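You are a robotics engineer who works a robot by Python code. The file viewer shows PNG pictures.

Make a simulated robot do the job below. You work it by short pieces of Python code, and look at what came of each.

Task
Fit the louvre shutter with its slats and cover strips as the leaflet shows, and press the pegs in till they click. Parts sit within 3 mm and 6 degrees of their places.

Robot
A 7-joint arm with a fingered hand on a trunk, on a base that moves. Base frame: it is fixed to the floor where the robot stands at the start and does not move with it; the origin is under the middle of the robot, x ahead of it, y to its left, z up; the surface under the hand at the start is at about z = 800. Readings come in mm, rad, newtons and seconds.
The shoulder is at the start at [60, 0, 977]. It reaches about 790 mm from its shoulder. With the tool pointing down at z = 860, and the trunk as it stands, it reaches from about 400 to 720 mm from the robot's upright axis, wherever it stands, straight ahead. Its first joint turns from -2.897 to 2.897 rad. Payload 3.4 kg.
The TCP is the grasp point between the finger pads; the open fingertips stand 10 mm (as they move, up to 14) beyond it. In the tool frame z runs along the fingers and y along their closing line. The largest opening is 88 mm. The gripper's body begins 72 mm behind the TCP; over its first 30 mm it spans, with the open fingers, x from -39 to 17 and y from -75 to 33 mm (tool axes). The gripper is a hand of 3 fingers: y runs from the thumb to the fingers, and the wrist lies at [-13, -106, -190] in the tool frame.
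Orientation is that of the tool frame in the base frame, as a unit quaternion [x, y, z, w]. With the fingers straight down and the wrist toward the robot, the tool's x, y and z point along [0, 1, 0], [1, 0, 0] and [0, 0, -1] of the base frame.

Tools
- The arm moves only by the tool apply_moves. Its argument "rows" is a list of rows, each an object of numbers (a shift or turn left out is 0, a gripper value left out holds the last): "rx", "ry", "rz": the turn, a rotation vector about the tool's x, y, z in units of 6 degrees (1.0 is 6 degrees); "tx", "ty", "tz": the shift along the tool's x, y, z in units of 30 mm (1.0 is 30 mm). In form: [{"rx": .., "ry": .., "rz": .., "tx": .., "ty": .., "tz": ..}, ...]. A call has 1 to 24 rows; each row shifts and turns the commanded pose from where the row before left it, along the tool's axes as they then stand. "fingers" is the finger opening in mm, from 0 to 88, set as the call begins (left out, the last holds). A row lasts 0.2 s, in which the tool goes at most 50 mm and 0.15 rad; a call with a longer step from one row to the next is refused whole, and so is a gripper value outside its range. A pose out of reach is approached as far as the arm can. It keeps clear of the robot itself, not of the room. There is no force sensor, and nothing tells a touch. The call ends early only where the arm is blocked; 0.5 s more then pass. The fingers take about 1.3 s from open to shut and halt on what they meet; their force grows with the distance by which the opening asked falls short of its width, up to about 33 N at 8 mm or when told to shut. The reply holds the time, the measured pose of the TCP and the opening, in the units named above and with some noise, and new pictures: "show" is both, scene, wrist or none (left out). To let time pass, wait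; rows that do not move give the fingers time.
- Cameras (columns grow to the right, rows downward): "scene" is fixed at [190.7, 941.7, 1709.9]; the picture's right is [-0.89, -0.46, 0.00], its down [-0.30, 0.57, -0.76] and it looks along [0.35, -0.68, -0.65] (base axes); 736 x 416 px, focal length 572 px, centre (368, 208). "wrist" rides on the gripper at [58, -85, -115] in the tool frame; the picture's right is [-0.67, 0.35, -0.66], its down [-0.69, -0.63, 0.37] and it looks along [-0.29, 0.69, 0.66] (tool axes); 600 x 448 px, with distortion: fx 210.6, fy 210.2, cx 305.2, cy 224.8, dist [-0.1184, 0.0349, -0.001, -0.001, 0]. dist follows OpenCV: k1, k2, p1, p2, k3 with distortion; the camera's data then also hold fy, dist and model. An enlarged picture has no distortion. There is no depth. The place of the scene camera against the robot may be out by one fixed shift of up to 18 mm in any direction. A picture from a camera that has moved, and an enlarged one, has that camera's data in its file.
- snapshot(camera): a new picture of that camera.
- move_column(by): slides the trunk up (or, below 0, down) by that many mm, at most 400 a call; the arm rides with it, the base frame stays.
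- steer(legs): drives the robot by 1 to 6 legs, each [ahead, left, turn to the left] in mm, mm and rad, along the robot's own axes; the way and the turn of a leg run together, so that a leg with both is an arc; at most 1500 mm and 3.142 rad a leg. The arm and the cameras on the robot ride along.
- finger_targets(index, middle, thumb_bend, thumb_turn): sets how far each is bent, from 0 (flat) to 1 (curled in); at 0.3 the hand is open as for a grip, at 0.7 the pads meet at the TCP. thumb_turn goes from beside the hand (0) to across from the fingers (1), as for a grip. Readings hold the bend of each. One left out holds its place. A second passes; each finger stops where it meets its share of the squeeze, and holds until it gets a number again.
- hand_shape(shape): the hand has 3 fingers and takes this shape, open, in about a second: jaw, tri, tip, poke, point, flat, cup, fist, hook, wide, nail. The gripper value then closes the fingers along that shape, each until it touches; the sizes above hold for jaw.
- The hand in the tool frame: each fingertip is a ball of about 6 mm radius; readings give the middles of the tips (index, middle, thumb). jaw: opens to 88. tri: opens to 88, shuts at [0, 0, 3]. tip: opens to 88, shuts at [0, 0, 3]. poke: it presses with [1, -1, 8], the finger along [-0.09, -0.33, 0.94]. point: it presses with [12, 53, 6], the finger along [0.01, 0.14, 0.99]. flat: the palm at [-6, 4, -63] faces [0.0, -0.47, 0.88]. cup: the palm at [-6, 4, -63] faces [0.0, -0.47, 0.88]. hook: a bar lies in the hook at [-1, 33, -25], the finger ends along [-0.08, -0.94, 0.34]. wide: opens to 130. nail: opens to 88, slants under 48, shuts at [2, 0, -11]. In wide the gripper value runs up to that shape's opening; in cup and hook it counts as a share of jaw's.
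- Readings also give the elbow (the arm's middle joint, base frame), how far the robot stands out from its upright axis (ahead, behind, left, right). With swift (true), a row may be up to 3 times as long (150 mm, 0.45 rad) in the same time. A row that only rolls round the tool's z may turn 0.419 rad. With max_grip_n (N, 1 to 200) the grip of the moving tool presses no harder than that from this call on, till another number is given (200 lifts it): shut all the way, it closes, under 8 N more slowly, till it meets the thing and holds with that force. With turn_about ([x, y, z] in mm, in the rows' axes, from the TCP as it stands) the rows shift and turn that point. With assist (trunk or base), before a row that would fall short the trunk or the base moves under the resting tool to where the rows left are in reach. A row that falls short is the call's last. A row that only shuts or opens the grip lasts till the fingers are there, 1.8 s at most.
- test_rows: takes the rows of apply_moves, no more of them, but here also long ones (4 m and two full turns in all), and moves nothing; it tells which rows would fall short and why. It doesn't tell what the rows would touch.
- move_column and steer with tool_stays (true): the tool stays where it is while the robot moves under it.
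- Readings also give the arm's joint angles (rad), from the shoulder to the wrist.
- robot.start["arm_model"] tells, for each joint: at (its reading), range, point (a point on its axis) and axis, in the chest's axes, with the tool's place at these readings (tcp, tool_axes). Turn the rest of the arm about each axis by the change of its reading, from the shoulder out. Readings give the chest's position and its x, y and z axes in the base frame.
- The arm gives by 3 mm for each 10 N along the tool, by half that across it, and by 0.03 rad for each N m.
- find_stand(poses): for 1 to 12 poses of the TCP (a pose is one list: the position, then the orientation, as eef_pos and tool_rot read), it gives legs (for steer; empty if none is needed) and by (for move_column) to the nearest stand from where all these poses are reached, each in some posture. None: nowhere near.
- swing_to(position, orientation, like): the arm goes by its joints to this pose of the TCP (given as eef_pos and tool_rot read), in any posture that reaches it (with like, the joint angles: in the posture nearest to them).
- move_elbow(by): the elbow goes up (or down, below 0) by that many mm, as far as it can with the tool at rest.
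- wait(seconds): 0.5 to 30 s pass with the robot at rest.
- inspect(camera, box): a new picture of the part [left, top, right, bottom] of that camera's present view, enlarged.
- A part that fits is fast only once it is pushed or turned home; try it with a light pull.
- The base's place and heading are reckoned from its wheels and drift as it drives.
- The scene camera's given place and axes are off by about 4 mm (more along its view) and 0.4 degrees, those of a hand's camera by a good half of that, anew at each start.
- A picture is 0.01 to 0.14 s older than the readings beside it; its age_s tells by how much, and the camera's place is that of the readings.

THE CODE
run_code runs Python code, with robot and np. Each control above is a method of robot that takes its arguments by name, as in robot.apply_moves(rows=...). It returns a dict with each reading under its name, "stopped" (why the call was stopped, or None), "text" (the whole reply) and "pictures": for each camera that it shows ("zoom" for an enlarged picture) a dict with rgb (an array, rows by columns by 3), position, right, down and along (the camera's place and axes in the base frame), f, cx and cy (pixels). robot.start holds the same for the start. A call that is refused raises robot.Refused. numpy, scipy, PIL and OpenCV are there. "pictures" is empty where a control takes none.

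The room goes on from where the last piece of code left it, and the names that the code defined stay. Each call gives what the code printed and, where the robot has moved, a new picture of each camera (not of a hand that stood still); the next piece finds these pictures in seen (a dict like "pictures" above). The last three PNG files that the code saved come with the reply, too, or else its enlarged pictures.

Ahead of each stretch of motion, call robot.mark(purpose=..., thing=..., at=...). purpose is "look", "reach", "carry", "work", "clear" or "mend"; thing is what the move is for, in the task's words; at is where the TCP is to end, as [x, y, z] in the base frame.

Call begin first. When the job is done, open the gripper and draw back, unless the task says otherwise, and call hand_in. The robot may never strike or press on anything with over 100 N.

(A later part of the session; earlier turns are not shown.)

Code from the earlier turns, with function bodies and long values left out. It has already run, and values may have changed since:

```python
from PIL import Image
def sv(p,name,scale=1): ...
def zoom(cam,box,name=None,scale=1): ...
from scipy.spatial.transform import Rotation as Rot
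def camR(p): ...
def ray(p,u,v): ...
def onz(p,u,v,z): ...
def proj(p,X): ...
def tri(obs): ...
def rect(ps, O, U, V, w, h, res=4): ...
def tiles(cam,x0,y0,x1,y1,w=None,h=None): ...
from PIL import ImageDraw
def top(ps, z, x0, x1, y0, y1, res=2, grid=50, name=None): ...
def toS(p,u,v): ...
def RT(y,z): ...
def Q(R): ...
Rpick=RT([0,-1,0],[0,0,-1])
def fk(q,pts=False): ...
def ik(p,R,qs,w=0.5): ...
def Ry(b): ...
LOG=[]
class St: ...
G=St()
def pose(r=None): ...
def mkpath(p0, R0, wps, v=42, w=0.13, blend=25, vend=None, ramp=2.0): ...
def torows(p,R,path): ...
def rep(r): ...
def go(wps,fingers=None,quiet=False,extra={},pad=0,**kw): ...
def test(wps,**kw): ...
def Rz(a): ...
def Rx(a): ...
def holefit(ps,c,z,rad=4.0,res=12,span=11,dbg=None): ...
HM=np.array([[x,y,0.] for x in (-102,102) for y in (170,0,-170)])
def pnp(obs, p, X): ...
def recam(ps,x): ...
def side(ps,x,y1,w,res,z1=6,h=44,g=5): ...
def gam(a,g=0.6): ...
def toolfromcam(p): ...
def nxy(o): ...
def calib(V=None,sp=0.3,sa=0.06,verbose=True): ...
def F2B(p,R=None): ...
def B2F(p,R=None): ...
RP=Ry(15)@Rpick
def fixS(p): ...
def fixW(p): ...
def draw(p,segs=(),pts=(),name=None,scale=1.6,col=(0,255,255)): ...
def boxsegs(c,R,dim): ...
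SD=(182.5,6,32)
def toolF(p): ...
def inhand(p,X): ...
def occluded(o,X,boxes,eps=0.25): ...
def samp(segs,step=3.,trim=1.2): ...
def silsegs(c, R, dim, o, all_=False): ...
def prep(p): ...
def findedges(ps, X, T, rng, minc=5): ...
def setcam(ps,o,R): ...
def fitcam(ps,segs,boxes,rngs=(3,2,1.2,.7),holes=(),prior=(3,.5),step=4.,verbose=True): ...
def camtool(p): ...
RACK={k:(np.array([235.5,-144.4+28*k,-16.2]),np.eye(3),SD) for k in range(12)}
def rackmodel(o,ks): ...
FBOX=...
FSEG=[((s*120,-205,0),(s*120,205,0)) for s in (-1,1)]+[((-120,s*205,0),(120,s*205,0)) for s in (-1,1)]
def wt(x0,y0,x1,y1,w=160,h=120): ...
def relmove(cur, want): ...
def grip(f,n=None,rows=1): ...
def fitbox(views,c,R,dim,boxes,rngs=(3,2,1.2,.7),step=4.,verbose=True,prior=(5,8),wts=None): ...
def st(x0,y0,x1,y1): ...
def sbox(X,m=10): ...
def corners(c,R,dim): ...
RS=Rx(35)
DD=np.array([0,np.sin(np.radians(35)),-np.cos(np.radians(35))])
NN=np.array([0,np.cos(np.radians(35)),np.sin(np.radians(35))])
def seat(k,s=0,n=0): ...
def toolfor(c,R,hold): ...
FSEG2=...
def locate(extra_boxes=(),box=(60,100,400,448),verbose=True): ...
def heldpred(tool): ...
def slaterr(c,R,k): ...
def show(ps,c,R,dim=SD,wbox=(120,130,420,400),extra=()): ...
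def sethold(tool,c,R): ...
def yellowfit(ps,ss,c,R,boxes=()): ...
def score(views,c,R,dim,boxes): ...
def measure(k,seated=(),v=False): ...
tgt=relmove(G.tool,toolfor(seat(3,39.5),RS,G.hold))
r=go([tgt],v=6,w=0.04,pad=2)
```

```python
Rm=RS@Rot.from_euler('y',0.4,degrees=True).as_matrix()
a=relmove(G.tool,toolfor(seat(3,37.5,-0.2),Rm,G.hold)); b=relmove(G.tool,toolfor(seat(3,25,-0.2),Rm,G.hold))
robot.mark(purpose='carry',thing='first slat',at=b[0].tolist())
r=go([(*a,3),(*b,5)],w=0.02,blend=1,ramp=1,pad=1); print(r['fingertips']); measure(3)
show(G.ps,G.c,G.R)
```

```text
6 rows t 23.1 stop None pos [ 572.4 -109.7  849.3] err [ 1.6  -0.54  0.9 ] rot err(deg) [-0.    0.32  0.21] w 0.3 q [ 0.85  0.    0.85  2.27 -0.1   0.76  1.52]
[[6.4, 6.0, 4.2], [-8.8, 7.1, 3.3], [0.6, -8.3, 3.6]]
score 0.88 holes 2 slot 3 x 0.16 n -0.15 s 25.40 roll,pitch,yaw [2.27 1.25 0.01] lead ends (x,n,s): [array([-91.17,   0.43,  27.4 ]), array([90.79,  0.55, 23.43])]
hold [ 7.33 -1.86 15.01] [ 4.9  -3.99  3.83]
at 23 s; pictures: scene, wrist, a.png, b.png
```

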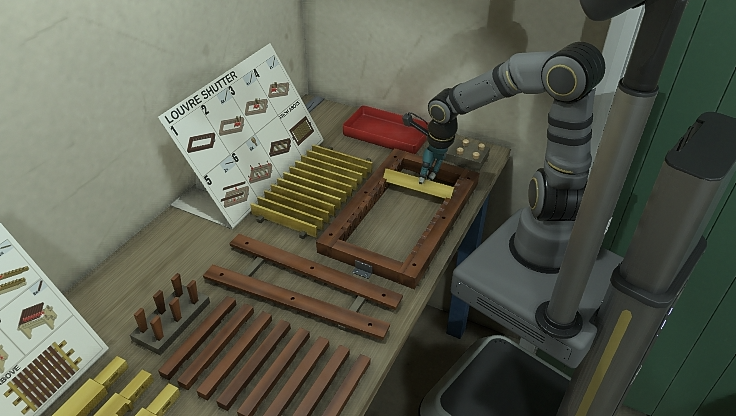

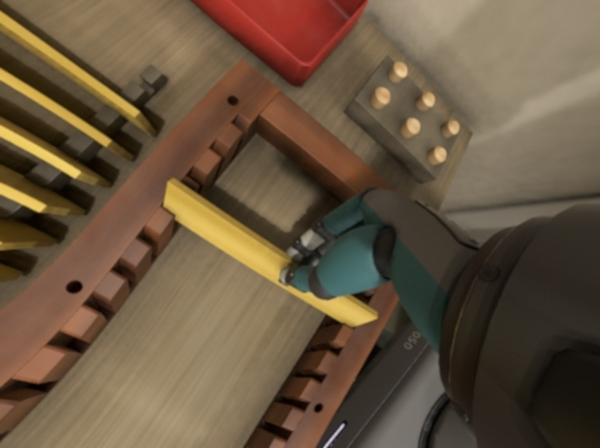

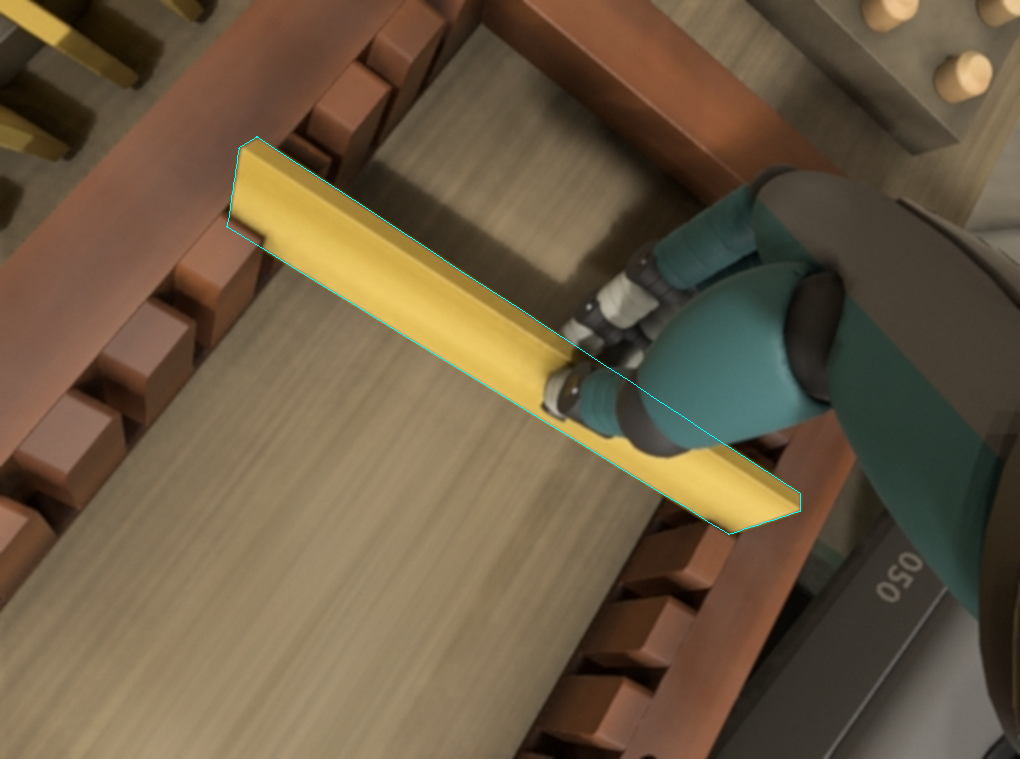

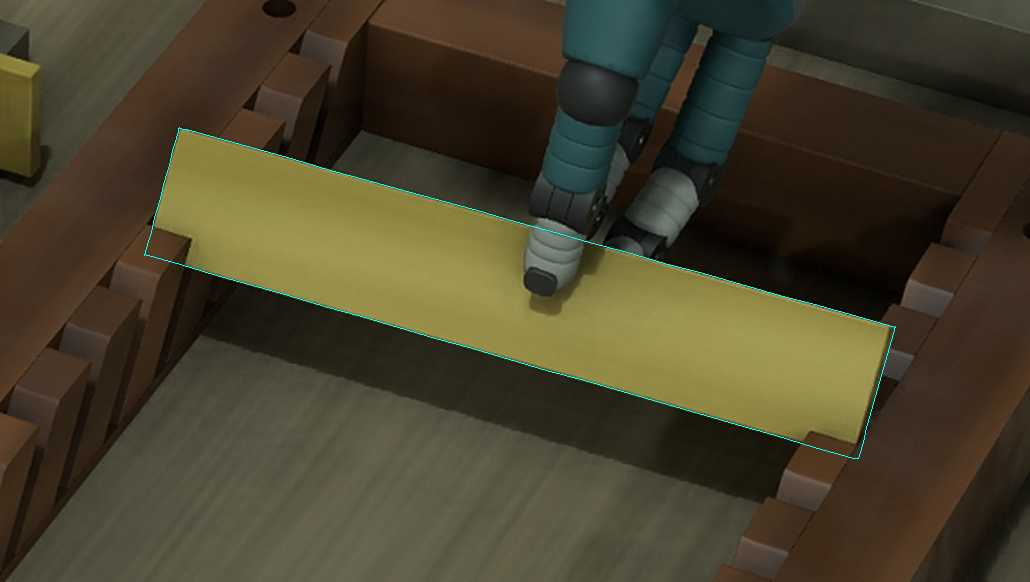

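```python
b=relmove(G.tool,toolfor(seat(3,9,0.2),RS@Rx(1.5),G.hold))
robot.mark(purpose='carry',thing='first slat',at=b[0].tolist())
r=go([(*b,7)],w=0.02,ramp=1); measure(3)
robot.mark(purpose='clear',thing='first slat',at=b[0].tolist())
grip(13)
ps,hs=locate([(seat(3),RS,(190,12,50))]); ss=st(*sbox(corners(seat(3),RS,SD),12))
TEETH=[(np.array([s*86,-160.4+27*k+13.5+10.8,-15.4]),RS,(12,15,32)) for s in (-1,1) for k in range(-1,12)]
c,R=fitbox([ps,ss],seat(3,2),RS,SD,FBOX+TEETH,rngs=(6,3,1.5,.7)); slaterr(c,R,3); show(ps,c,R)
```

```text
4 rows t 24.4 stop None pos [570.2 -98.2 835.1] err [-0.17  0.98 -0.01] rot err(deg) [ 0.06  0.24 -0.13] w 0.2 q [ 0.83  0.01  0.87  2.32 -0.14  0.69  1.62]
score 0.77 holes 1 slot 3 x -10.63 n 0.18 s 7.39 roll,pitch,yaw [-0.78 -0.03 -0.14] lead ends (x,n,s): [array([-101.62,    0.18,    7.34]), array([80.38, -0.25,  7.45])]
hold [-2.66 -1.29 13.13] [ 2.57 -3.96  3.83]
t 25.8 stop None pos [570.5 -98.6 835. ] err [ 0.13  0.58 -0.11] rot err(deg) [ 0.06  0.24 -0.13] w 13.2 q [ 0.83  0.02  0.87  2.31 -0.15  0.69  1.62]
tips [[4.7, 13.5, 2.9], [-8.6, 11.7, 3.3], [-0.1, -13.1, 2.3]] [0.63, 0.65, 0.63, 1.0]
cam [-0.61  0.4  -0.12] [-0.22 -0.13 -0.06] n 170 inl 170 med 0.06 holes [0.03 0.06]
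box [ 2.13  2.51 -2.9 ] [ 0.28  0.05 -0.04] [(66, 61), (87, 80)]
slot 3 x 2.13 n 0.40 s -1.81 roll,pitch,yaw [ 0.28  0.01 -0.07] lead ends (x,n,s): [array([-88.88,   0.58,  -1.79]), array([93.12,  0.37, -1.84])]
at 26 s; pictures: scene, wrist, a.png, b.png
```

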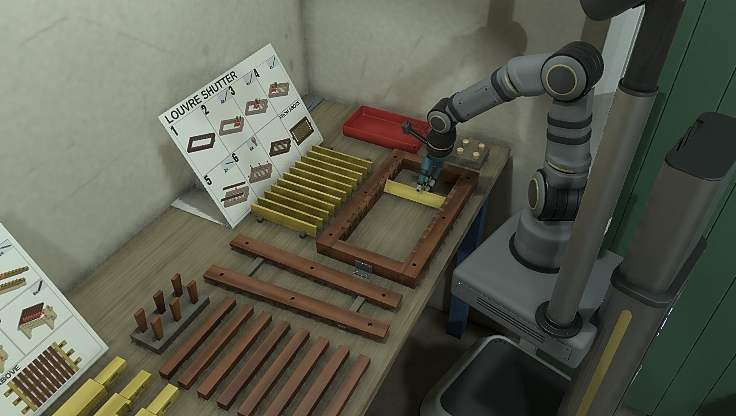

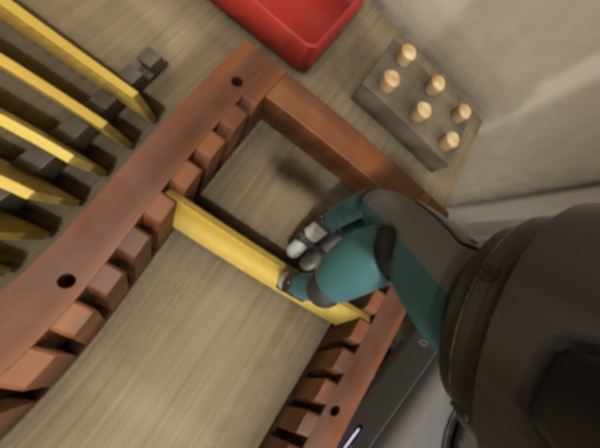

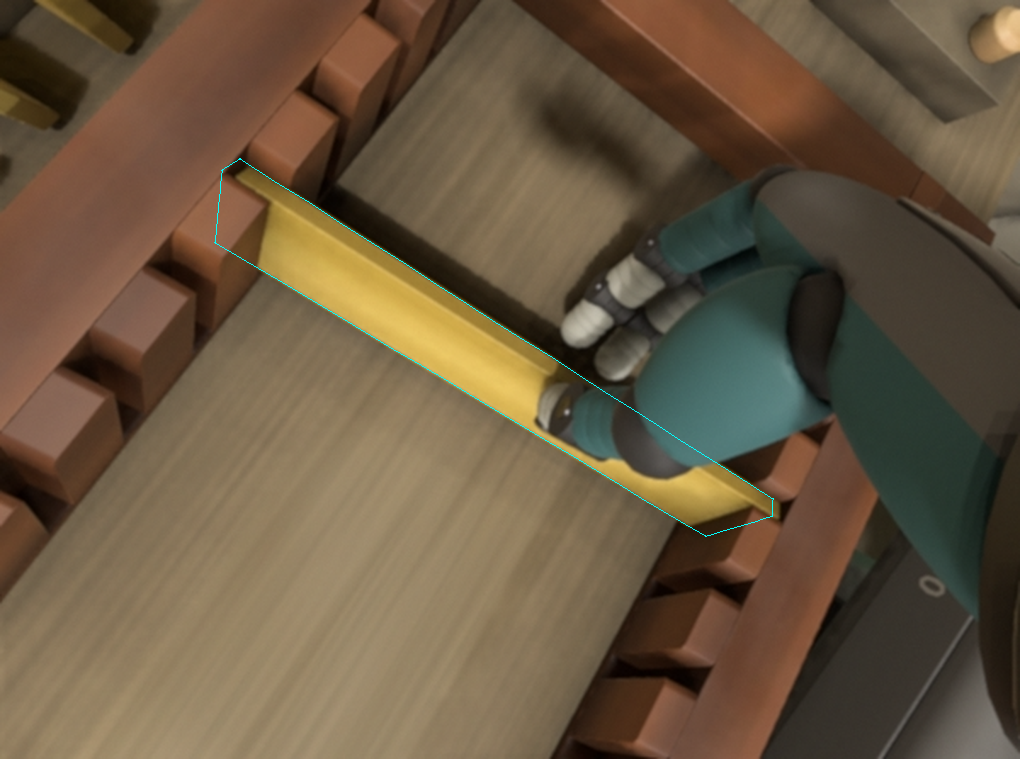

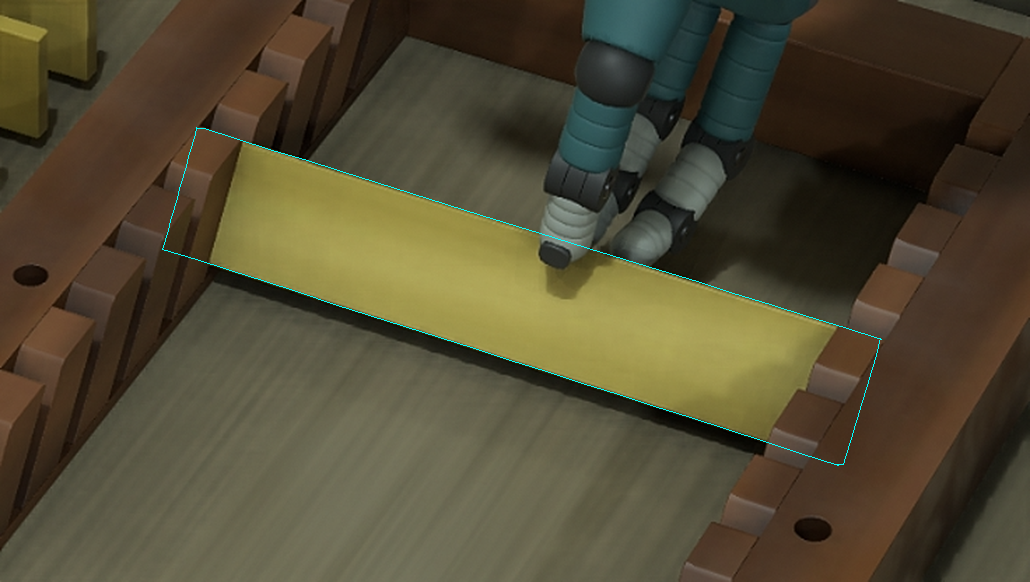

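```python
SEATED={3:(seat(3,-1.8,.4),RS,SD)}
def seatedboxes(): return list(SEATED.values())
G.hold=(np.array([7.4,-1.5,14.8]),RP.T@Rot.from_rotvec(np.radians([2.4,-4.5,3.5])).as_matrix())
REF={}
REF['frame']=(G.cp.copy(),G.cR.copy(),)+camtool(ps[0])
REF['rack']=(LOG[2][0],LOG[2][1],np.array([226.3,-144.8,-2.5]),Rot.from_rotvec(np.radians([.05,.4,-.2])).as_matrix()@RP); print(LOG[2][0])
def cmd(ref,p,R):
    cp,cR,tp,tR=REF[ref]; return cp+G.RF@(np.array(p,float)-tp),G.RF@R@tR.T@G.RF.T@cR
def rackpose(k,b=15,depth=-2.6,dx=-7): return np.array([235.5+dx,-144.4+28*k-1.3,depth]),Rz(-2.5)@Rx(-1.5)@Ry(b)@Rpick
def reach(k,b=15,depth=-2.6,back=22,**kw):
    p,R=rackpose(k,b,depth,**kw); g=cmd('rack',p,R); up=cmd('rack',p+[0,0,42],R); low=cmd('rack',p+[0,0,14],R)
    w0_=(G.cp+G.RF@(-DD*back+[0,0,6]),G.cR); w1_=(w0_[0]+[25,0,max(5,up[0][2]-w0_[0][2])],G.cR)
    wps=[(*w0_,20),(*w1_,35),(*up,42),(*low,25),(*g,12)]
    robot.mark(purpose='reach',thing='next slat',at=g[0].tolist())
    go(wps,fingers=None if abs(G.open-14)<3 else 14,blend=[10,15,16,1],ramp=1.5)
    look_rack(k)
def look_rack(k):
    ps=wt(40,180,440,448); ks=[j for j in RACK if k-3<=j<=k+4]
    fitcam(ps,rackmodel(ps[0]['position'],ks)+FSEG,list(RACK.values())+FBOX)
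    G.tool=camtool(ps[0]); G.ps=ps; REF['rack']=(G.cp.copy(),G.cR.copy())+G.tool
    print('tool rel. slat',G.tool[0]-[235.5,-144.4+28*k,0],np.degrees(Rot.from_matrix(G.tool[1]@Rpick.T).as_rotvec()))
G.open=13
reach(1)
```

```text
[ 806.45 -163.77  832.54]
11 rows t 28.4 stop None pos [ 809.1 -134.7  831.9] err [ 0.36  1.97 -0.55] rot err(deg) [-0.07  0.04 -0.21] w 13.7 q [ 0.06  0.89  0.56  1.27 -1.25  1.23  2.3 ]
cam [ 0.31 -1.89 -0.05] [ 0.12  0.   -0.06] n 429 inl 395 med 0.07 holes []
tool rel. slat [-7.46 -0.82 -2.88] [ -1.91 -15.49  -2.17]
at 28 s; pictures: scene, wrist, 419_zoom.png, 420_zoom.png, 421_zoom.png
```

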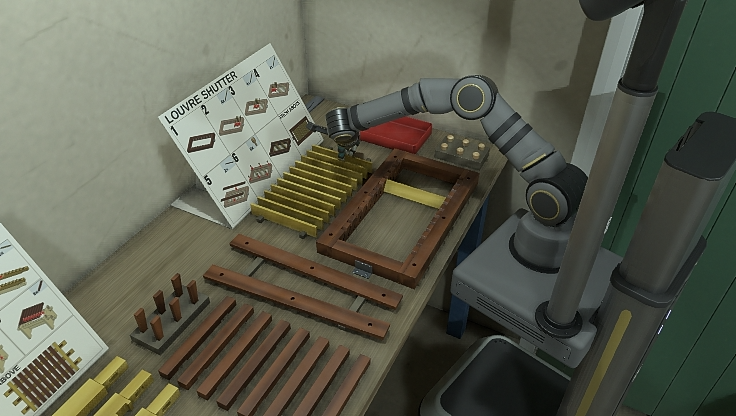

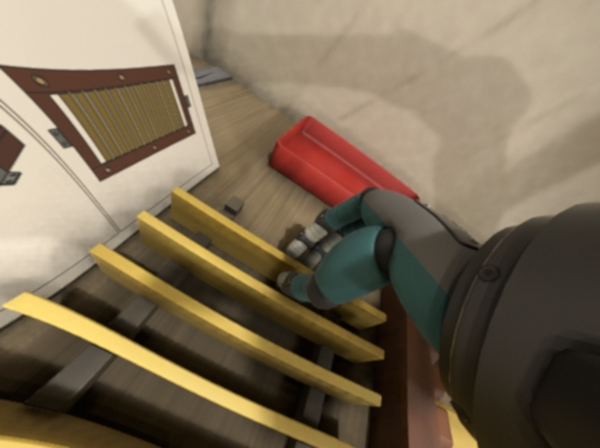

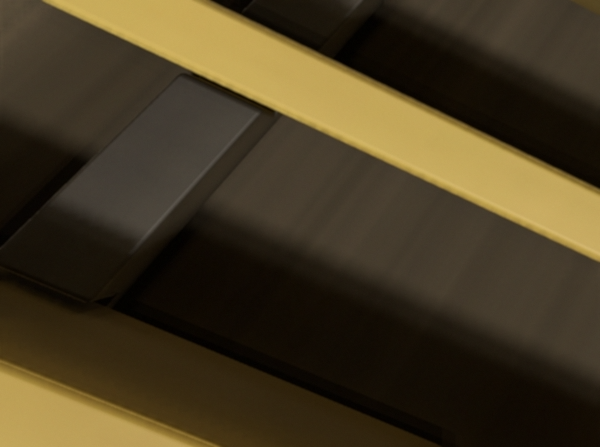

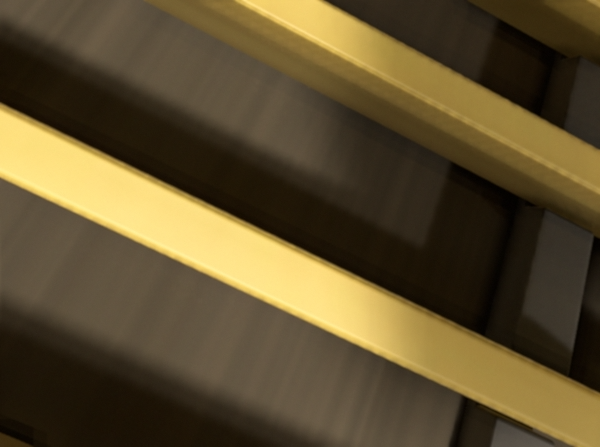

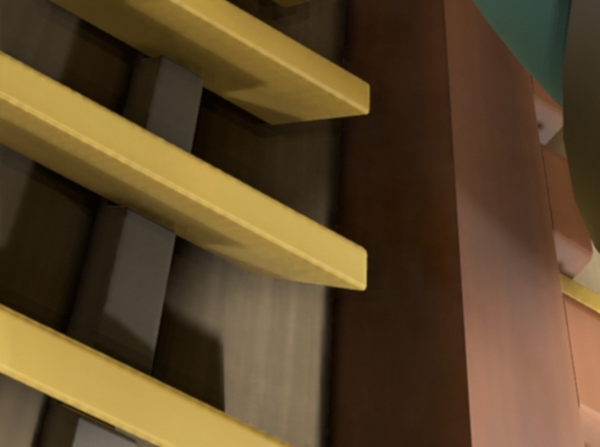

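```python
def show1(ps,c,R,dim=SD,wbox=(130,150,400,370)):
    z=fixW(zoom('wrist',list(wbox))); setcam([z],ps[0]['position'],camR(ps[0]))
    A=draw(z,[(c+R@a,c+R@b) for a,b in silsegs(c,R,dim,z['position'])],scale=0.8)
    z=fixS(zoom('scene',sbox(corners(c,R,dim),12))); B=draw(z,[(c+R@a,c+R@b) for a,b in silsegs(c,R,dim,z['position'])],scale=0.86)
    I=Image.new('RGB',(A.width+B.width,358)); I.paste(A,(0,0)); I.paste(B,(A.width,0)); I.save('a.png')
NC=0.6
def measure(k,v=False,inslot=False):
    tool=cmd2true('frame'); c,R=heldpred(tool)
    ps,hs=locate([(c,R,(195,30,45))]+seatedboxes(),verbose=v); tool=camtool(ps[0]); c,R=heldpred(tool)
    ss=st(*sbox(corners(c,R,SD),12)); bx=FBOX+seatedboxes()
    if inslot:
        bx=bx+TEETH; c,R=fitbox([ps,ss],c,R,SD,bx,rngs=(3,1.5,.7),verbose=False); sc=score([ps,ss],c,R,SD,bx)
    else: sc,c,R=yellowfit(ps,ss,c,R,bx)
    print('score %.2f'%sc,'holes',len(hs),end=' '); slaterr(c,R,k); sethold(tool,c,R)
    G.tool=tool;G.c=c;G.R=R;G.ps=ps;G.sc=sc; REF['frame']=(G.cp.copy(),G.cR.copy())+tool
def cmd2true(ref):
    cp,cR,tp,tR=REF[ref]; return tp+G.RF.T@(G.cp-cp),G.RF.T@G.cR@cR.T@G.RF@tR
def carry(k,slot,s=48,F=6):
    robot.mark(purpose='reach',thing='slat',at=G.cp.tolist())
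    grip(0,F); G.open=0
    tp,tR=G.tool
    # the slat as it stands in the rack, with the usual settling in the pinch
    c,R,_=RACK.pop(k); ch=tR.T@(c-tp)+G.dhold[0]; Rh=G.dhold[1]@tR.T@R; G.h0=(tR.T@(c-tp),tR.T@R); G.hold=(ch,Rh)
    pre=cmd('frame',*toolfor(seat(slot,s,NC),RS,G.hold)); hi=cmd('frame',*toolfor(seat(slot,s+14,NC),RS,G.hold))
    wps=[(G.cp+[0,0,18],G.cR,12),(G.cp+[0,0,52],G.cR,25),(*hi,42),(*pre,12)]
    robot.mark(purpose='carry',thing='slat',at=pre[0].tolist())
    r=go(wps,blend=[1,14,8],pad=1); print(r['fingertips'])
    measure(slot); G.dnew=(G.hold[0]-G.h0[0],G.hold[1]@G.h0[1].T); print('settling',G.dnew[0],np.degrees(Rot.from_matrix(G.dnew[1]).as_rotvec()))
    show1(G.ps,G.c,G.R)
G.dhold=(np.zeros(3),np.eye(3))
carry(1,2)
```

```text
t 29.6 stop None pos [ 809.  -134.9  831.9] err [ 0.26  1.77 -0.55] rot err(deg) [-0.07  0.04 -0.21] w 4.2 q [ 0.06  0.89  0.56  1.27 -1.25  1.23  2.3 ]
tips [[4.8, 6.0, 2.7], [-10.7, 7.9, 3.2], [0.2, -8.6, 2.4]] [0.7, 0.69, 0.67, 1.0]
13 rows t 32.5 stop None pos [ 575.6 -147.5  867.9] err [ 2.3   1.54 -0.63] rot err(deg) [ 0.11  0.07 -0.29] w 2.9 q [ 0.99 -0.07  0.81  2.27  0.08  0.72  1.28]
[[5.0, 4.7, 3.1], [-8.9, 6.8, 3.3], [0.2, -8.6, 2.4]]
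score 0.95 holes 3 slot 2 x 0.12 n 1.21 s 48.92 roll,pitch,yaw [0.32 1.16 1.51] lead ends (x,n,s): [array([-91.15,  -1.1 ,  50.75]), array([90.75,  3.7 , 47.1 ])]
hold [ 3.65 -1.73 14.42] [1.71 1.8  3.85]
settling [ 0.06 -0.23 -0.37] [ 0.46 -1.28 -1.4 ]
at 32 s; pictures: scene, wrist, a.png
```

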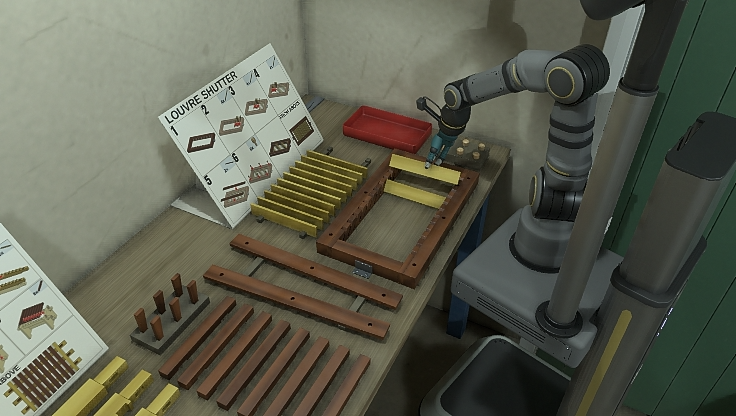

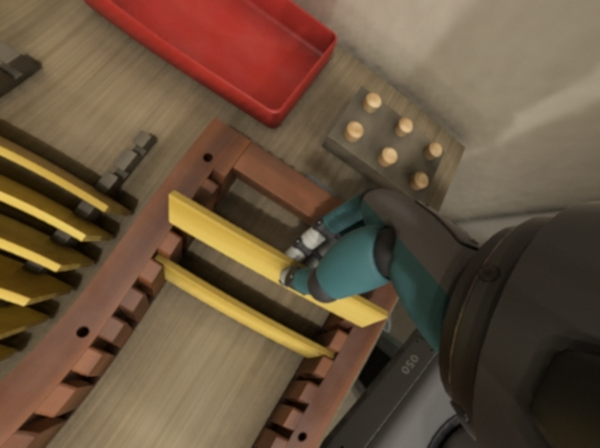

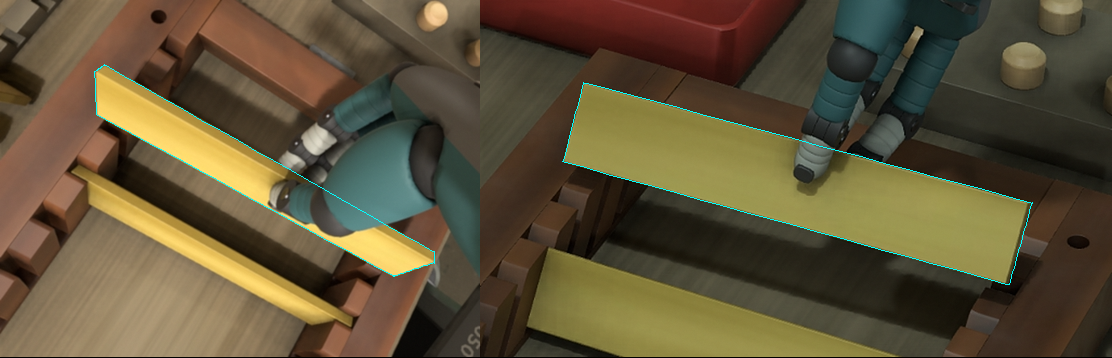

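```python
def ends(k):
    return np.array([[l[0]-sx*91,l@NN-NC,16-l@DD] for sx in (-1,1) for l in [G.c+G.R@np.array([sx*91,0,-16])-seat(k)]])
def mouth(k,s=39.5):
    t=relmove(G.tool,toolfor(seat(k,s,NC),RS,G.hold)); robot.mark(purpose='carry',thing='slat',at=t[0].tolist())
    go([t],v=6,w=0.03,pad=1,quiet=True); measure(k)
def lined(k):
    e=ends(k); return G.sc>.8 and abs(e[:,1]).max()<1.8 and abs(e[:,0].mean())<1.0 and abs(e[0,2]-e[1,2])<6
def slide(k,s):
    a=relmove(G.tool,toolfor(seat(k,37.5,NC-.1),RS,G.hold)); m=relmove(G.tool,toolfor(seat(k,29,NC-.1),RS,G.hold)); b=relmove(G.tool,toolfor(seat(k,s,NC),RS,G.hold))
    robot.mark(purpose='carry',thing='slat',at=b[0].tolist())
    go([(*a,3),(*m,5),(*b,8)],w=0.02,blend=1,ramp=1,quiet=True); measure(k,inslot=True)
    e=ends(k); return G.sc>.7 and abs(e[:,1]).max()<1.5 and e[:,2].max()<s+4
def seatcheck(k):
    ps,hs=locate([(seat(k),RS,(190,12,50))]+seatedboxes(),verbose=False); ss=st(*sbox(corners(seat(k),RS,SD),12))
    bx=FBOX+TEETH+[v for j,v in SEATED.items() if j!=k]
    c,R=fitbox([ps,ss],seat(k,-1.8,.4),RS,(158,6,32),bx,rngs=(4,2,1,.7),prior=(np.array([.01,3,3]),3),verbose=False); print('seat score %.2f'%score([ps,ss],c,R,(158,6,32),bx),end=' '); slaterr(c,R,k); show1(ps,c,R)
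    SEATED[k]=(seat(k,-1.8,.4),RS,SD)
def release(k,f=13):
    robot.mark(purpose='clear',thing='slat',at=G.cp.tolist()); grip(f); G.open=f; seatcheck(k)
mouth(2)
if lined(2):
    if slide(2,9): release(2)
    else: show1(G.ps,G.c,G.R)
else: show1(G.ps,G.c,G.R)
```

```text
score 0.97 holes 3 slot 2 x 0.22 n 0.45 s 39.76 roll,pitch,yaw [-0.2   0.07  0.28] lead ends (x,n,s): [array([-90.79,  -0.06,  39.88]), array([91.2 ,  0.84, 39.64])]
hold [ 3.68 -1.74 14.38] [1.74 1.83 3.86]
score 0.91 holes 1 slot 2 x -0.48 n 0.46 s 8.66 roll,pitch,yaw [ 0.27 -0.01  0.  ] lead ends (x,n,s): [array([-91.48,   0.53,   8.65]), array([90.52,  0.54,  8.67])]
hold [ 3.43 -1.63 14.73] [1.85 1.8  4.12]
t 36.5 stop None pos [ 574.2 -127.   836.2] err [ 1.49 -0.96  0.81] rot err(deg) [ 0.14  0.05 -0.17] w 10.9 q [ 0.95 -0.    0.87  2.35 -0.04  0.59  1.49]
tips [[4.9, 12.7, 4.1], [-8.6, 13.0, 3.8], [-0.2, -12.8, 3.3]] [0.64, 0.64, 0.65, 1.0]
seat score 0.75 slot 2 x 1.54 n 1.38 s -1.87 roll,pitch,yaw [ 0.89  0.1  -1.09] lead ends (x,n,s): [array([-89.47,   3.36,  -1.69]), array([92.49, -0.11, -2.04])]
at 36 s; pictures: scene, wrist, a.png
```

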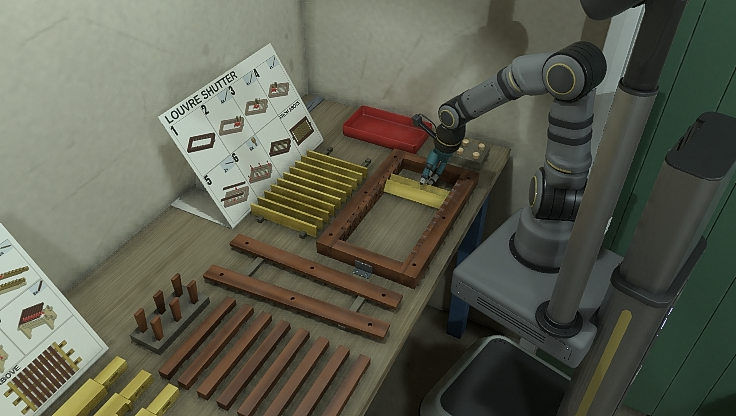

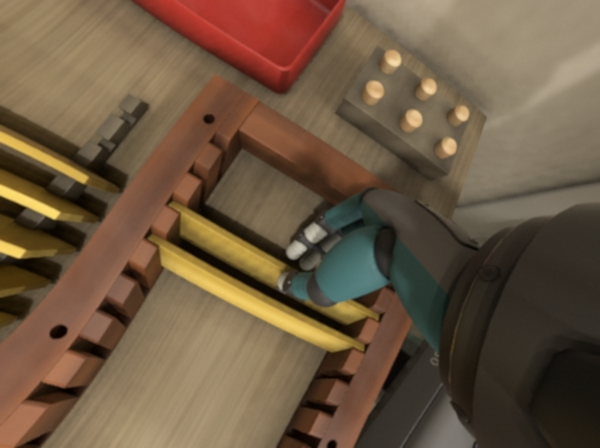

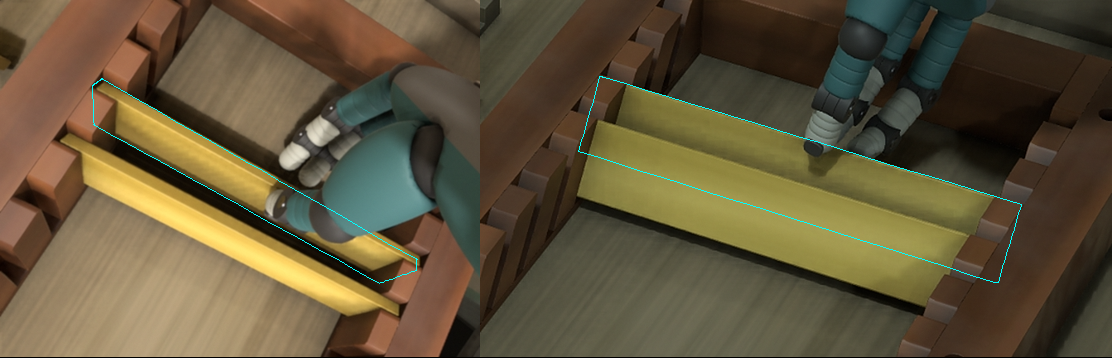

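```python
z=zoom('wrist',[265,175,405,310]); z=dict(z); z['position']=G.Mp; z['right'],z['down'],z['along']=G.MR.T
I=Image.fromarray(rect([z],[13,-40,-80],[0,1,0],[0,0,1],95,100,7)); d=ImageDraw.Draw(I)
for y in range(-40,55,10):
    for zz in range(-80,20,10):
        u,v=(y+40)*7,(zz+80)*7; d.line([u-3,v,u+3,v],fill=(255,0,0)); d.line([u,v-3,u,v+3],fill=(255,0,0))
    d.text(((y+40)*7+2,2),str(y),fill=(255,255,0))
for zz in range(-80,20,10): d.text((2,(zz+80)*7+2),str(zz),fill=(255,255,0))
I.save('a.png')
```

```text
at 36 s; pictures: a.png
```

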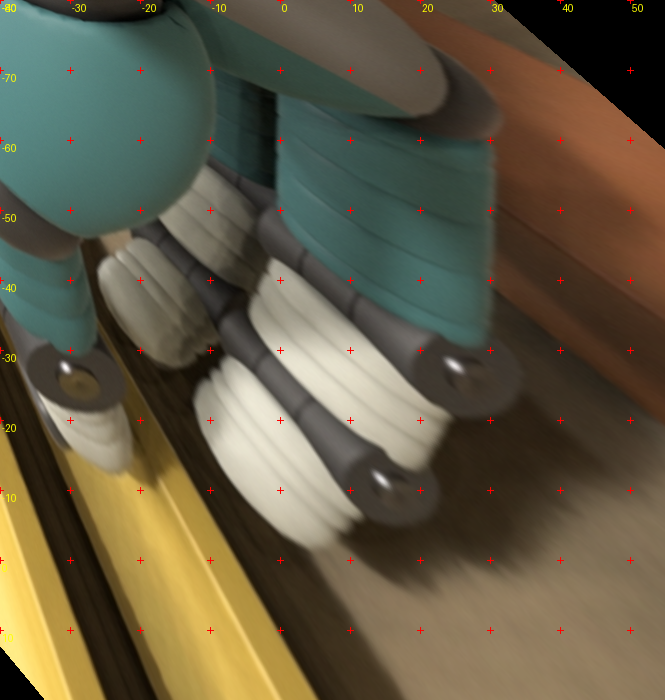

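```python
tp,tR=cmd2true('frame')
zs=fixS(zoom('scene',sbox(np.array([tp+tR@[0,20,-70],tp+tR@[0,-20,10],tp+tR@[-20,30,-20],tp+tR@[20,-20,-20]]),4)))
zs['position']=tR.T@(zs['position']-tp); zs['right'],zs['down'],zs['along']=(tR.T@camR(zs)).T
A=draw(zs,pts=[(np.array(t),6) for t in G.r['fingertips']],scale=1.5); d=ImageDraw.Draw(A)
# rays of the index finger's DIP and PIP caps, as seen by the wrist camera
for yz in ((15,-10),(26.5,-26)):
    X=np.array([13,*yz])
    for xx in (9,11,13,15,17):
        P=G.Mp+(X-G.Mp)*(G.Mp[0]-xx)/(G.Mp[0]-13); Pc=P-[7,0,0]; u,v=(proj(zs,P-[14,0,0])+.5)*1.5; d.ellipse([u-2,v-2,u+2,v+2],fill=(0,255,255)); print(xx,P)
        d.text((u+3,v-4),str(xx),fill=(255,255,0))
A.save('a.png'); print(zs['position'])
```

```text
9 [ 9.   23.69 -0.81]
11 [11.   19.34 -5.4 ]
13 [ 13.  15. -10.]
15 [ 15.    10.66 -14.6 ]
17 [ 17.     6.31 -19.19]
9 [  9.    36.2  -18.21]
11 [ 11.    31.35 -22.11]
13 [ 13.   26.5 -26. ]
15 [ 15.    21.65 -29.89]
17 [ 17.    16.8  -33.79]
[ -432.12 -1347.71  -270.42]
at 36 s; pictures: a.png
```

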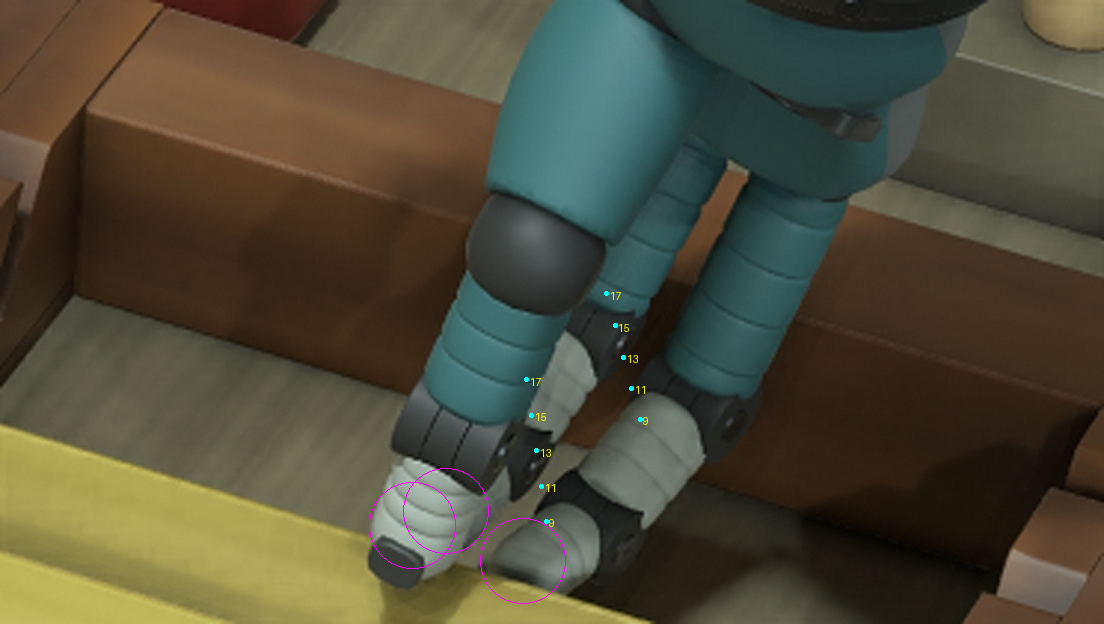

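```python
G.dhold=G.dnew
def okrack(k):
    e=G.tool[0]-[235.5,-144.4+28*k,0]; return abs(e[1]+1.3)<2 and -4.5<e[2]<-0.5
reach(2)
if okrack(2): carry(2,1,s=46)
```

```text
11 rows t 39.2 stop None pos [ 810.  -109.6  833. ] err [ 0.71 -0.45  0.26] rot err(deg) [0.15 0.19 0.05] w 11.5 q [ 0.02  0.92  0.6   1.24 -1.26  1.29  2.32]
code21:6: RuntimeWarning: invalid value encountered in cast
  q=dict(WK,position=p['position'],right=p['right'],down=p['down'],along=p['along']); uv=np.round(proj(q,X)).astype(int)
cam [ 0.69 -0.7  -0.47] [ 0.16  0.12 -0.02] n 458 inl 432 med 0.1 holes []
tool rel. slat [-6.09 -3.03 -2.3 ] [ -1.7  -14.79  -2.19]
t 40.2 stop None pos [ 810.  -109.3  833.3] err [ 0.71 -0.15  0.56] rot err(deg) [ 0.16  0.07 -0.06] w 0.0 q [ 0.02  0.91  0.6   1.24 -1.26  1.29  2.32]
tips [[5.0, 4.8, 4.2], [-10.3, 6.0, 3.4], [-0.5, -8.3, 2.8]] [0.66, 0.7, 0.7, 1.0]
13 rows t 43.1 stop None pos [ 574.5 -176.   866.7] err [0.28 0.43 1.79] rot err(deg) [-0.02  0.21  0.09] w 3.2 q [ 1.13  0.02  0.9   2.21 -0.01  0.72  1.3 ]
[[4.9, 7.2, 2.8], [-8.6, 6.9, 2.4], [-0.7, -7.3, 1.7]]
score 0.95 holes 0 slot 1 x 0.62 n -3.68 s 48.25 roll,pitch,yaw [ 1.18 -5.47 -2.74] lead ends (x,n,s): [array([-88.33,   1.04,  39.7 ]), array([92.63, -7.82, 56.94])]
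hold [ 3.71 -0.19 13.18] [ 2.76 -4.53  0.77]
settling [ 1.49  3.43 -1.71] [0.98 4.27 1.99]
at 43 s; pictures: scene, wrist, a.png
```

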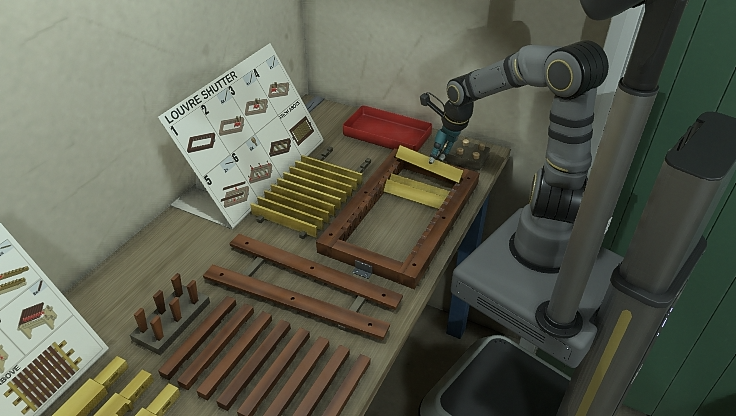

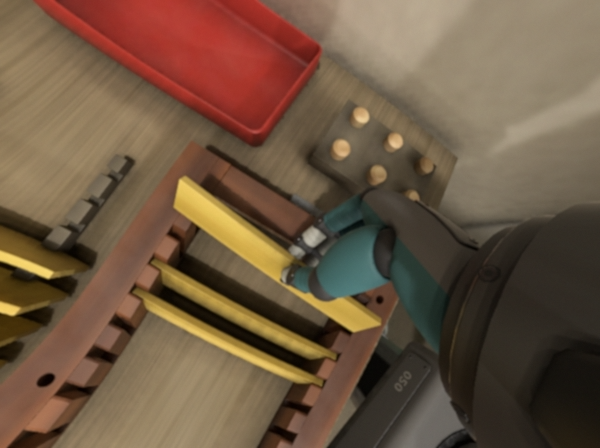

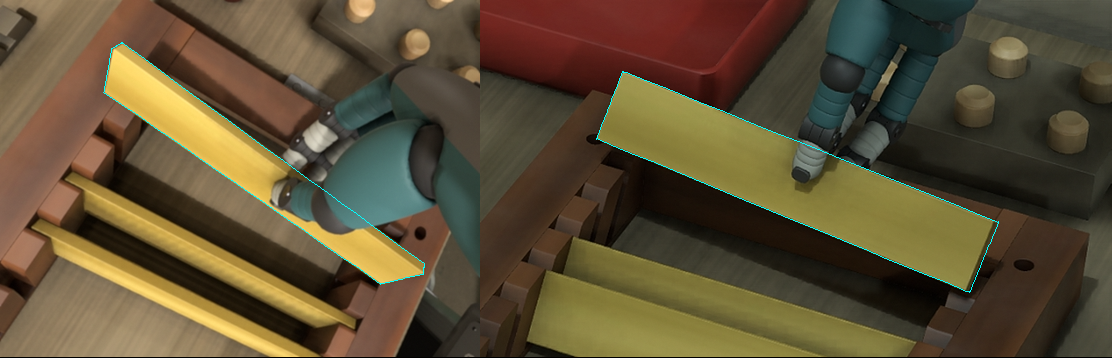

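```python
import warnings; warnings.filterwarnings('ignore')
def locate(extra_boxes=(),box=(0,100,420,448),verbose=True):
    ps=wt(*box); bx=list(extra_boxes)+list(RACK.values())
    fitcam(ps,FSEG2,bx,rngs=(3,2),verbose=False); hs=[]
    for h in HM:
        if inhand(ps[0],h+np.array([[4,0,0],[-4,0,0],[0,4,0],[0,-4,0.]])).any(): continue
        o=holefit(ps,h,0,span=8)
        if o and o['rms']<.15 and 3.9<o['r']<4.6 and np.linalg.norm(o['X']-h)<1.5: hs.append((h,nxy(o)))
    fitcam(ps,FSEG2,bx,rngs=(1.2,.7),holes=hs,verbose=verbose)
    return ps,hs
def topcheck(k,ss=None):
    # height of the slat's upper edge along its slot at both ends, from the scene camera
    c0=seat(k,-1.8,.4); ss=ss or st(*sbox(corners(c0,RS,SD),14)); out=[]
    for x0,x1 in ((-76,-40),(40,76)):
        e=c0+RS@[0,-3,16]; im=rect(ss,e+[x0,0,0]-DD*30,[1,0,0],DD,x1-x0,45,5).astype(float)
        yl=np.median((im[...,1]-im[...,2])/(im[...,1]+10),axis=1); g=np.median(im[...,1],axis=1)
        out.append((yl,g))
    return out
def seatcheck(k):
    c0=seat(k,-1.8,.4); ps,hs=locate([(seat(k),RS,(190,12,50))]+seatedboxes(),verbose=False)
    SEATED[k]=(c0,RS,SD); show1(ps,c0,RS); G.ps=ps
mouth(1,40)
if lined(1):
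    if slide(1,17): release(1,12)
    else: show1(G.ps,G.c,G.R)
else: show1(G.ps,G.c,G.R)
```

```text
score 0.95 holes 3 slot 1 x -0.17 n 1.32 s 39.35 roll,pitch,yaw [-0.04 -0.3  -0.14] lead ends (x,n,s): [array([-91.09,   1.52,  38.88]), array([90.91,  1.09, 39.83])]
hold [ 3.59 -0.16 13.13] [ 2.84 -4.53  0.78]
score 0.27 holes 1 slot 1 x -0.24 n 1.62 s 19.13 roll,pitch,yaw [ 5.7  -2.13  2.77] lead ends (x,n,s): [array([-90.51,  -1.  ,  15.62]), array([91.15,  7.45, 22.81])]
hold [ 3.63 -0.69 11.35] [ 8.33 -6.65  3.79]
at 46 s; pictures: scene, wrist, a.png
```

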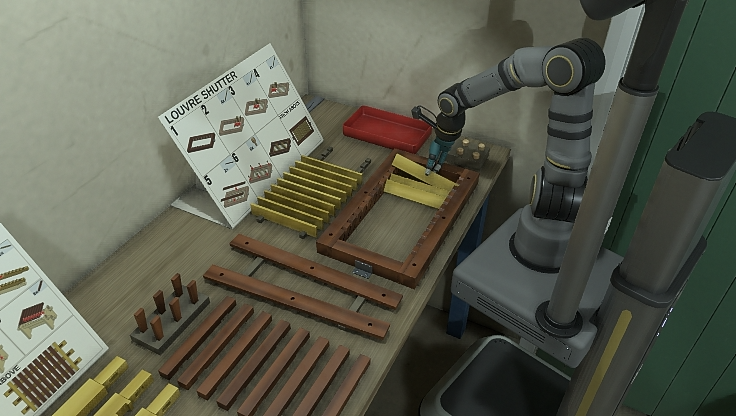

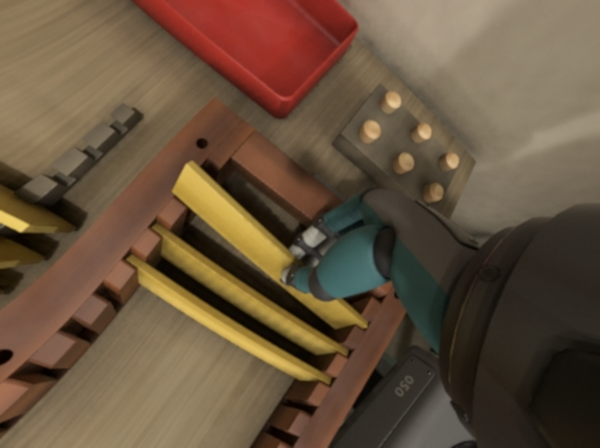

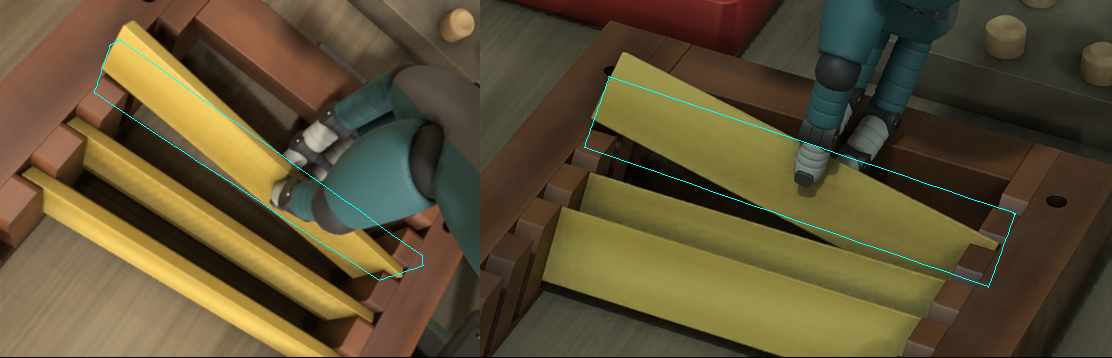

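```python
def widefit(ps,ss,c,R,bx,pitches=(-14,-10,-6,0,6,10,14)):
    best=None
    for pt in pitches:
        R_=R@Rot.from_euler('y',pt,degrees=True).as_matrix()
        c1,R1_=fitbox([ps,ss],c,R_,SD,bx,rngs=(6,3,1.5,.7),verbose=False); sc=score([ps,ss],c1,R1_,SD,bx)
        if best is None or sc>best[0]: best=(sc,c1,R1_)
    return best
ss=st(*sbox(corners(seat(1,20),RS,(190,6,70)),10))
sc,G.c,G.R=widefit(G.ps,ss,seat(1,19,.6),RS,FBOX+TEETH+seatedboxes()); print(sc); slaterr(G.c,G.R,1); sethold(G.tool,G.c,G.R); print(G.tool[0],G.r['fingertips'])
for X in corners(G.c,G.R,SD): e=X-seat(1); print(X, 'n %.1f'%(e@NN))
show(G.ps,G.c,G.R)
zoom('wrist',[155,150,235,210],'c.png')
```

```text
0.9738219895287958
slot 1 x 1.29 n 1.31 s 18.52 roll,pitch,yaw [  0.42 -10.32   0.59] lead ends (x,n,s): [array([-85.37,   0.57,   2.47]), array([93.68,  2.33, 35.09])]
hold [ 5.02 -0.43 12.24] [  3.2  -14.83   1.21]
[  -5.88 -138.37    9.75] [[5.1, 6.1, 2.5], [-8.6, 6.9, 2.4], [0.3, -7.9, 1.0]]
[ -85.58 -116.8   -27.93] n -2.4
[ -91.31 -135.07   -2.3 ] n -2.7
[ -85.65 -111.9   -24.46] n 3.6
[ -91.38 -130.18    1.18] n 3.3
[  93.96 -134.12   -0.12] n -0.7
[  88.22 -152.39   25.51] n -0.9
[  93.89 -129.23    3.35] n 5.3
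[  88.16 -147.5    28.99] n 5.1
at 46 s; pictures: a.png, b.png, c.png
```

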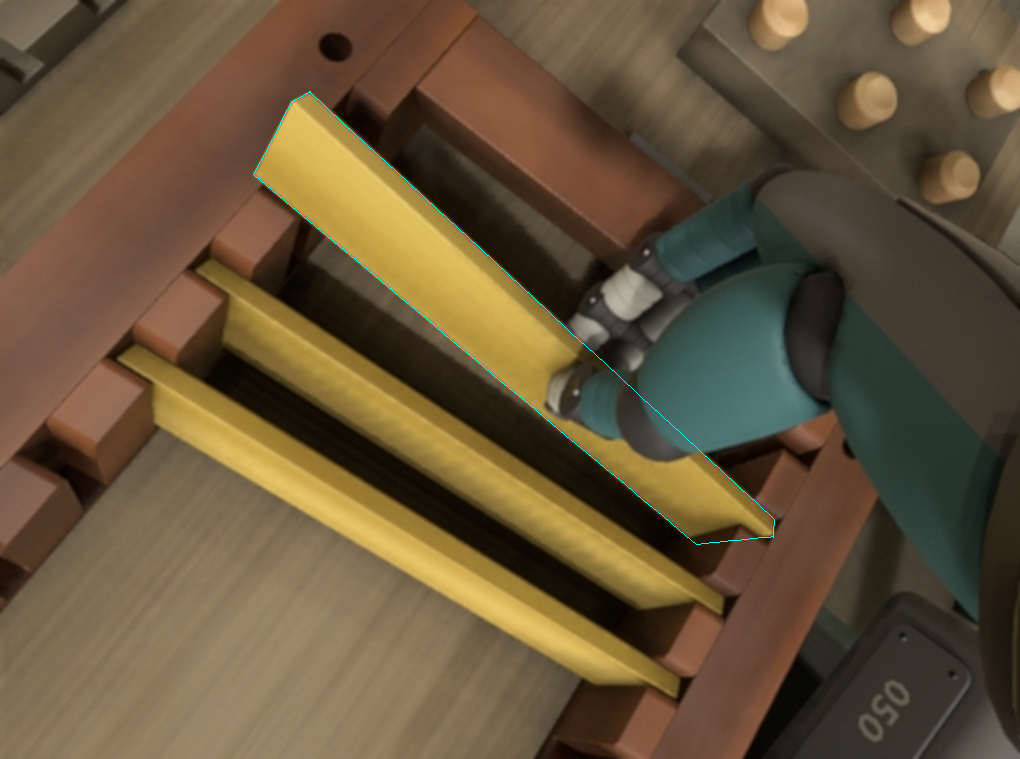

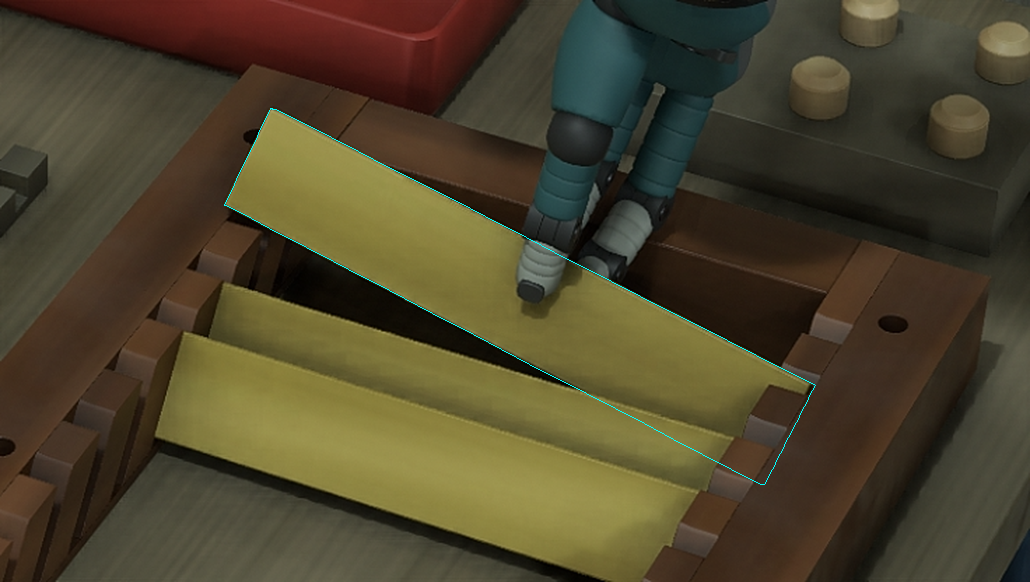

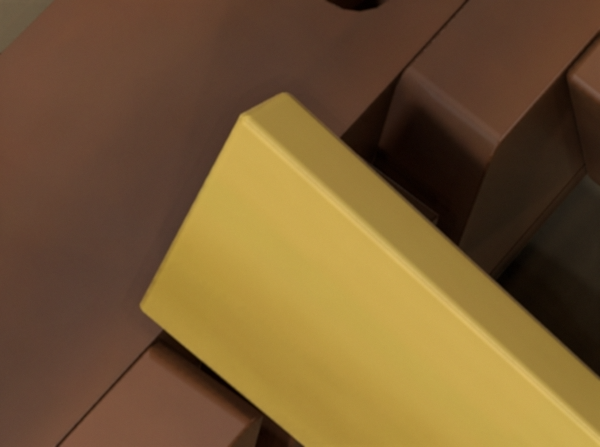

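```python
def lead(k,sn,sf,x,n=None):
    n=NC if n is None else n
    th=-np.degrees(np.arcsin((sf-sn)/182)); R=RS@Rot.from_euler('y',th,degrees=True).as_matrix()
    L=seat(k,(sn+sf)/2,n)+DD*16+[x,0,0]; return L+R@[0,0,16],R
def viaslat(wp,**kw):
    wps=[(*relmove(G.tool,toolfor(c,R,G.hold)),v) for (c,R),v in wp]
    robot.mark(purpose=kw.pop('purpose','carry'),thing='slat',at=wps[-1][0].tolist())
    return go(wps,**{**dict(w=0.03,blend=1,ramp=1,quiet=True),**kw})
viaslat([(lead(1,24,39.5,-0.3),5)],purpose='mend',pad=1); measure(1,inslot=True); show1(G.ps,G.c,G.R)
```

```text
score 0.96 holes 2 slot 1 x -1.38 n 0.35 s 29.79 roll,pitch,yaw [-0.43 -2.81  0.14] lead ends (x,n,s): [array([-91.49,  -0.01,  25.35]), array([90.29,  0.47, 34.27])]
hold [ 4.83 -0.38 12.55] [  2.91 -12.7    1.13]
at 48 s; pictures: scene, wrist, a.png
```

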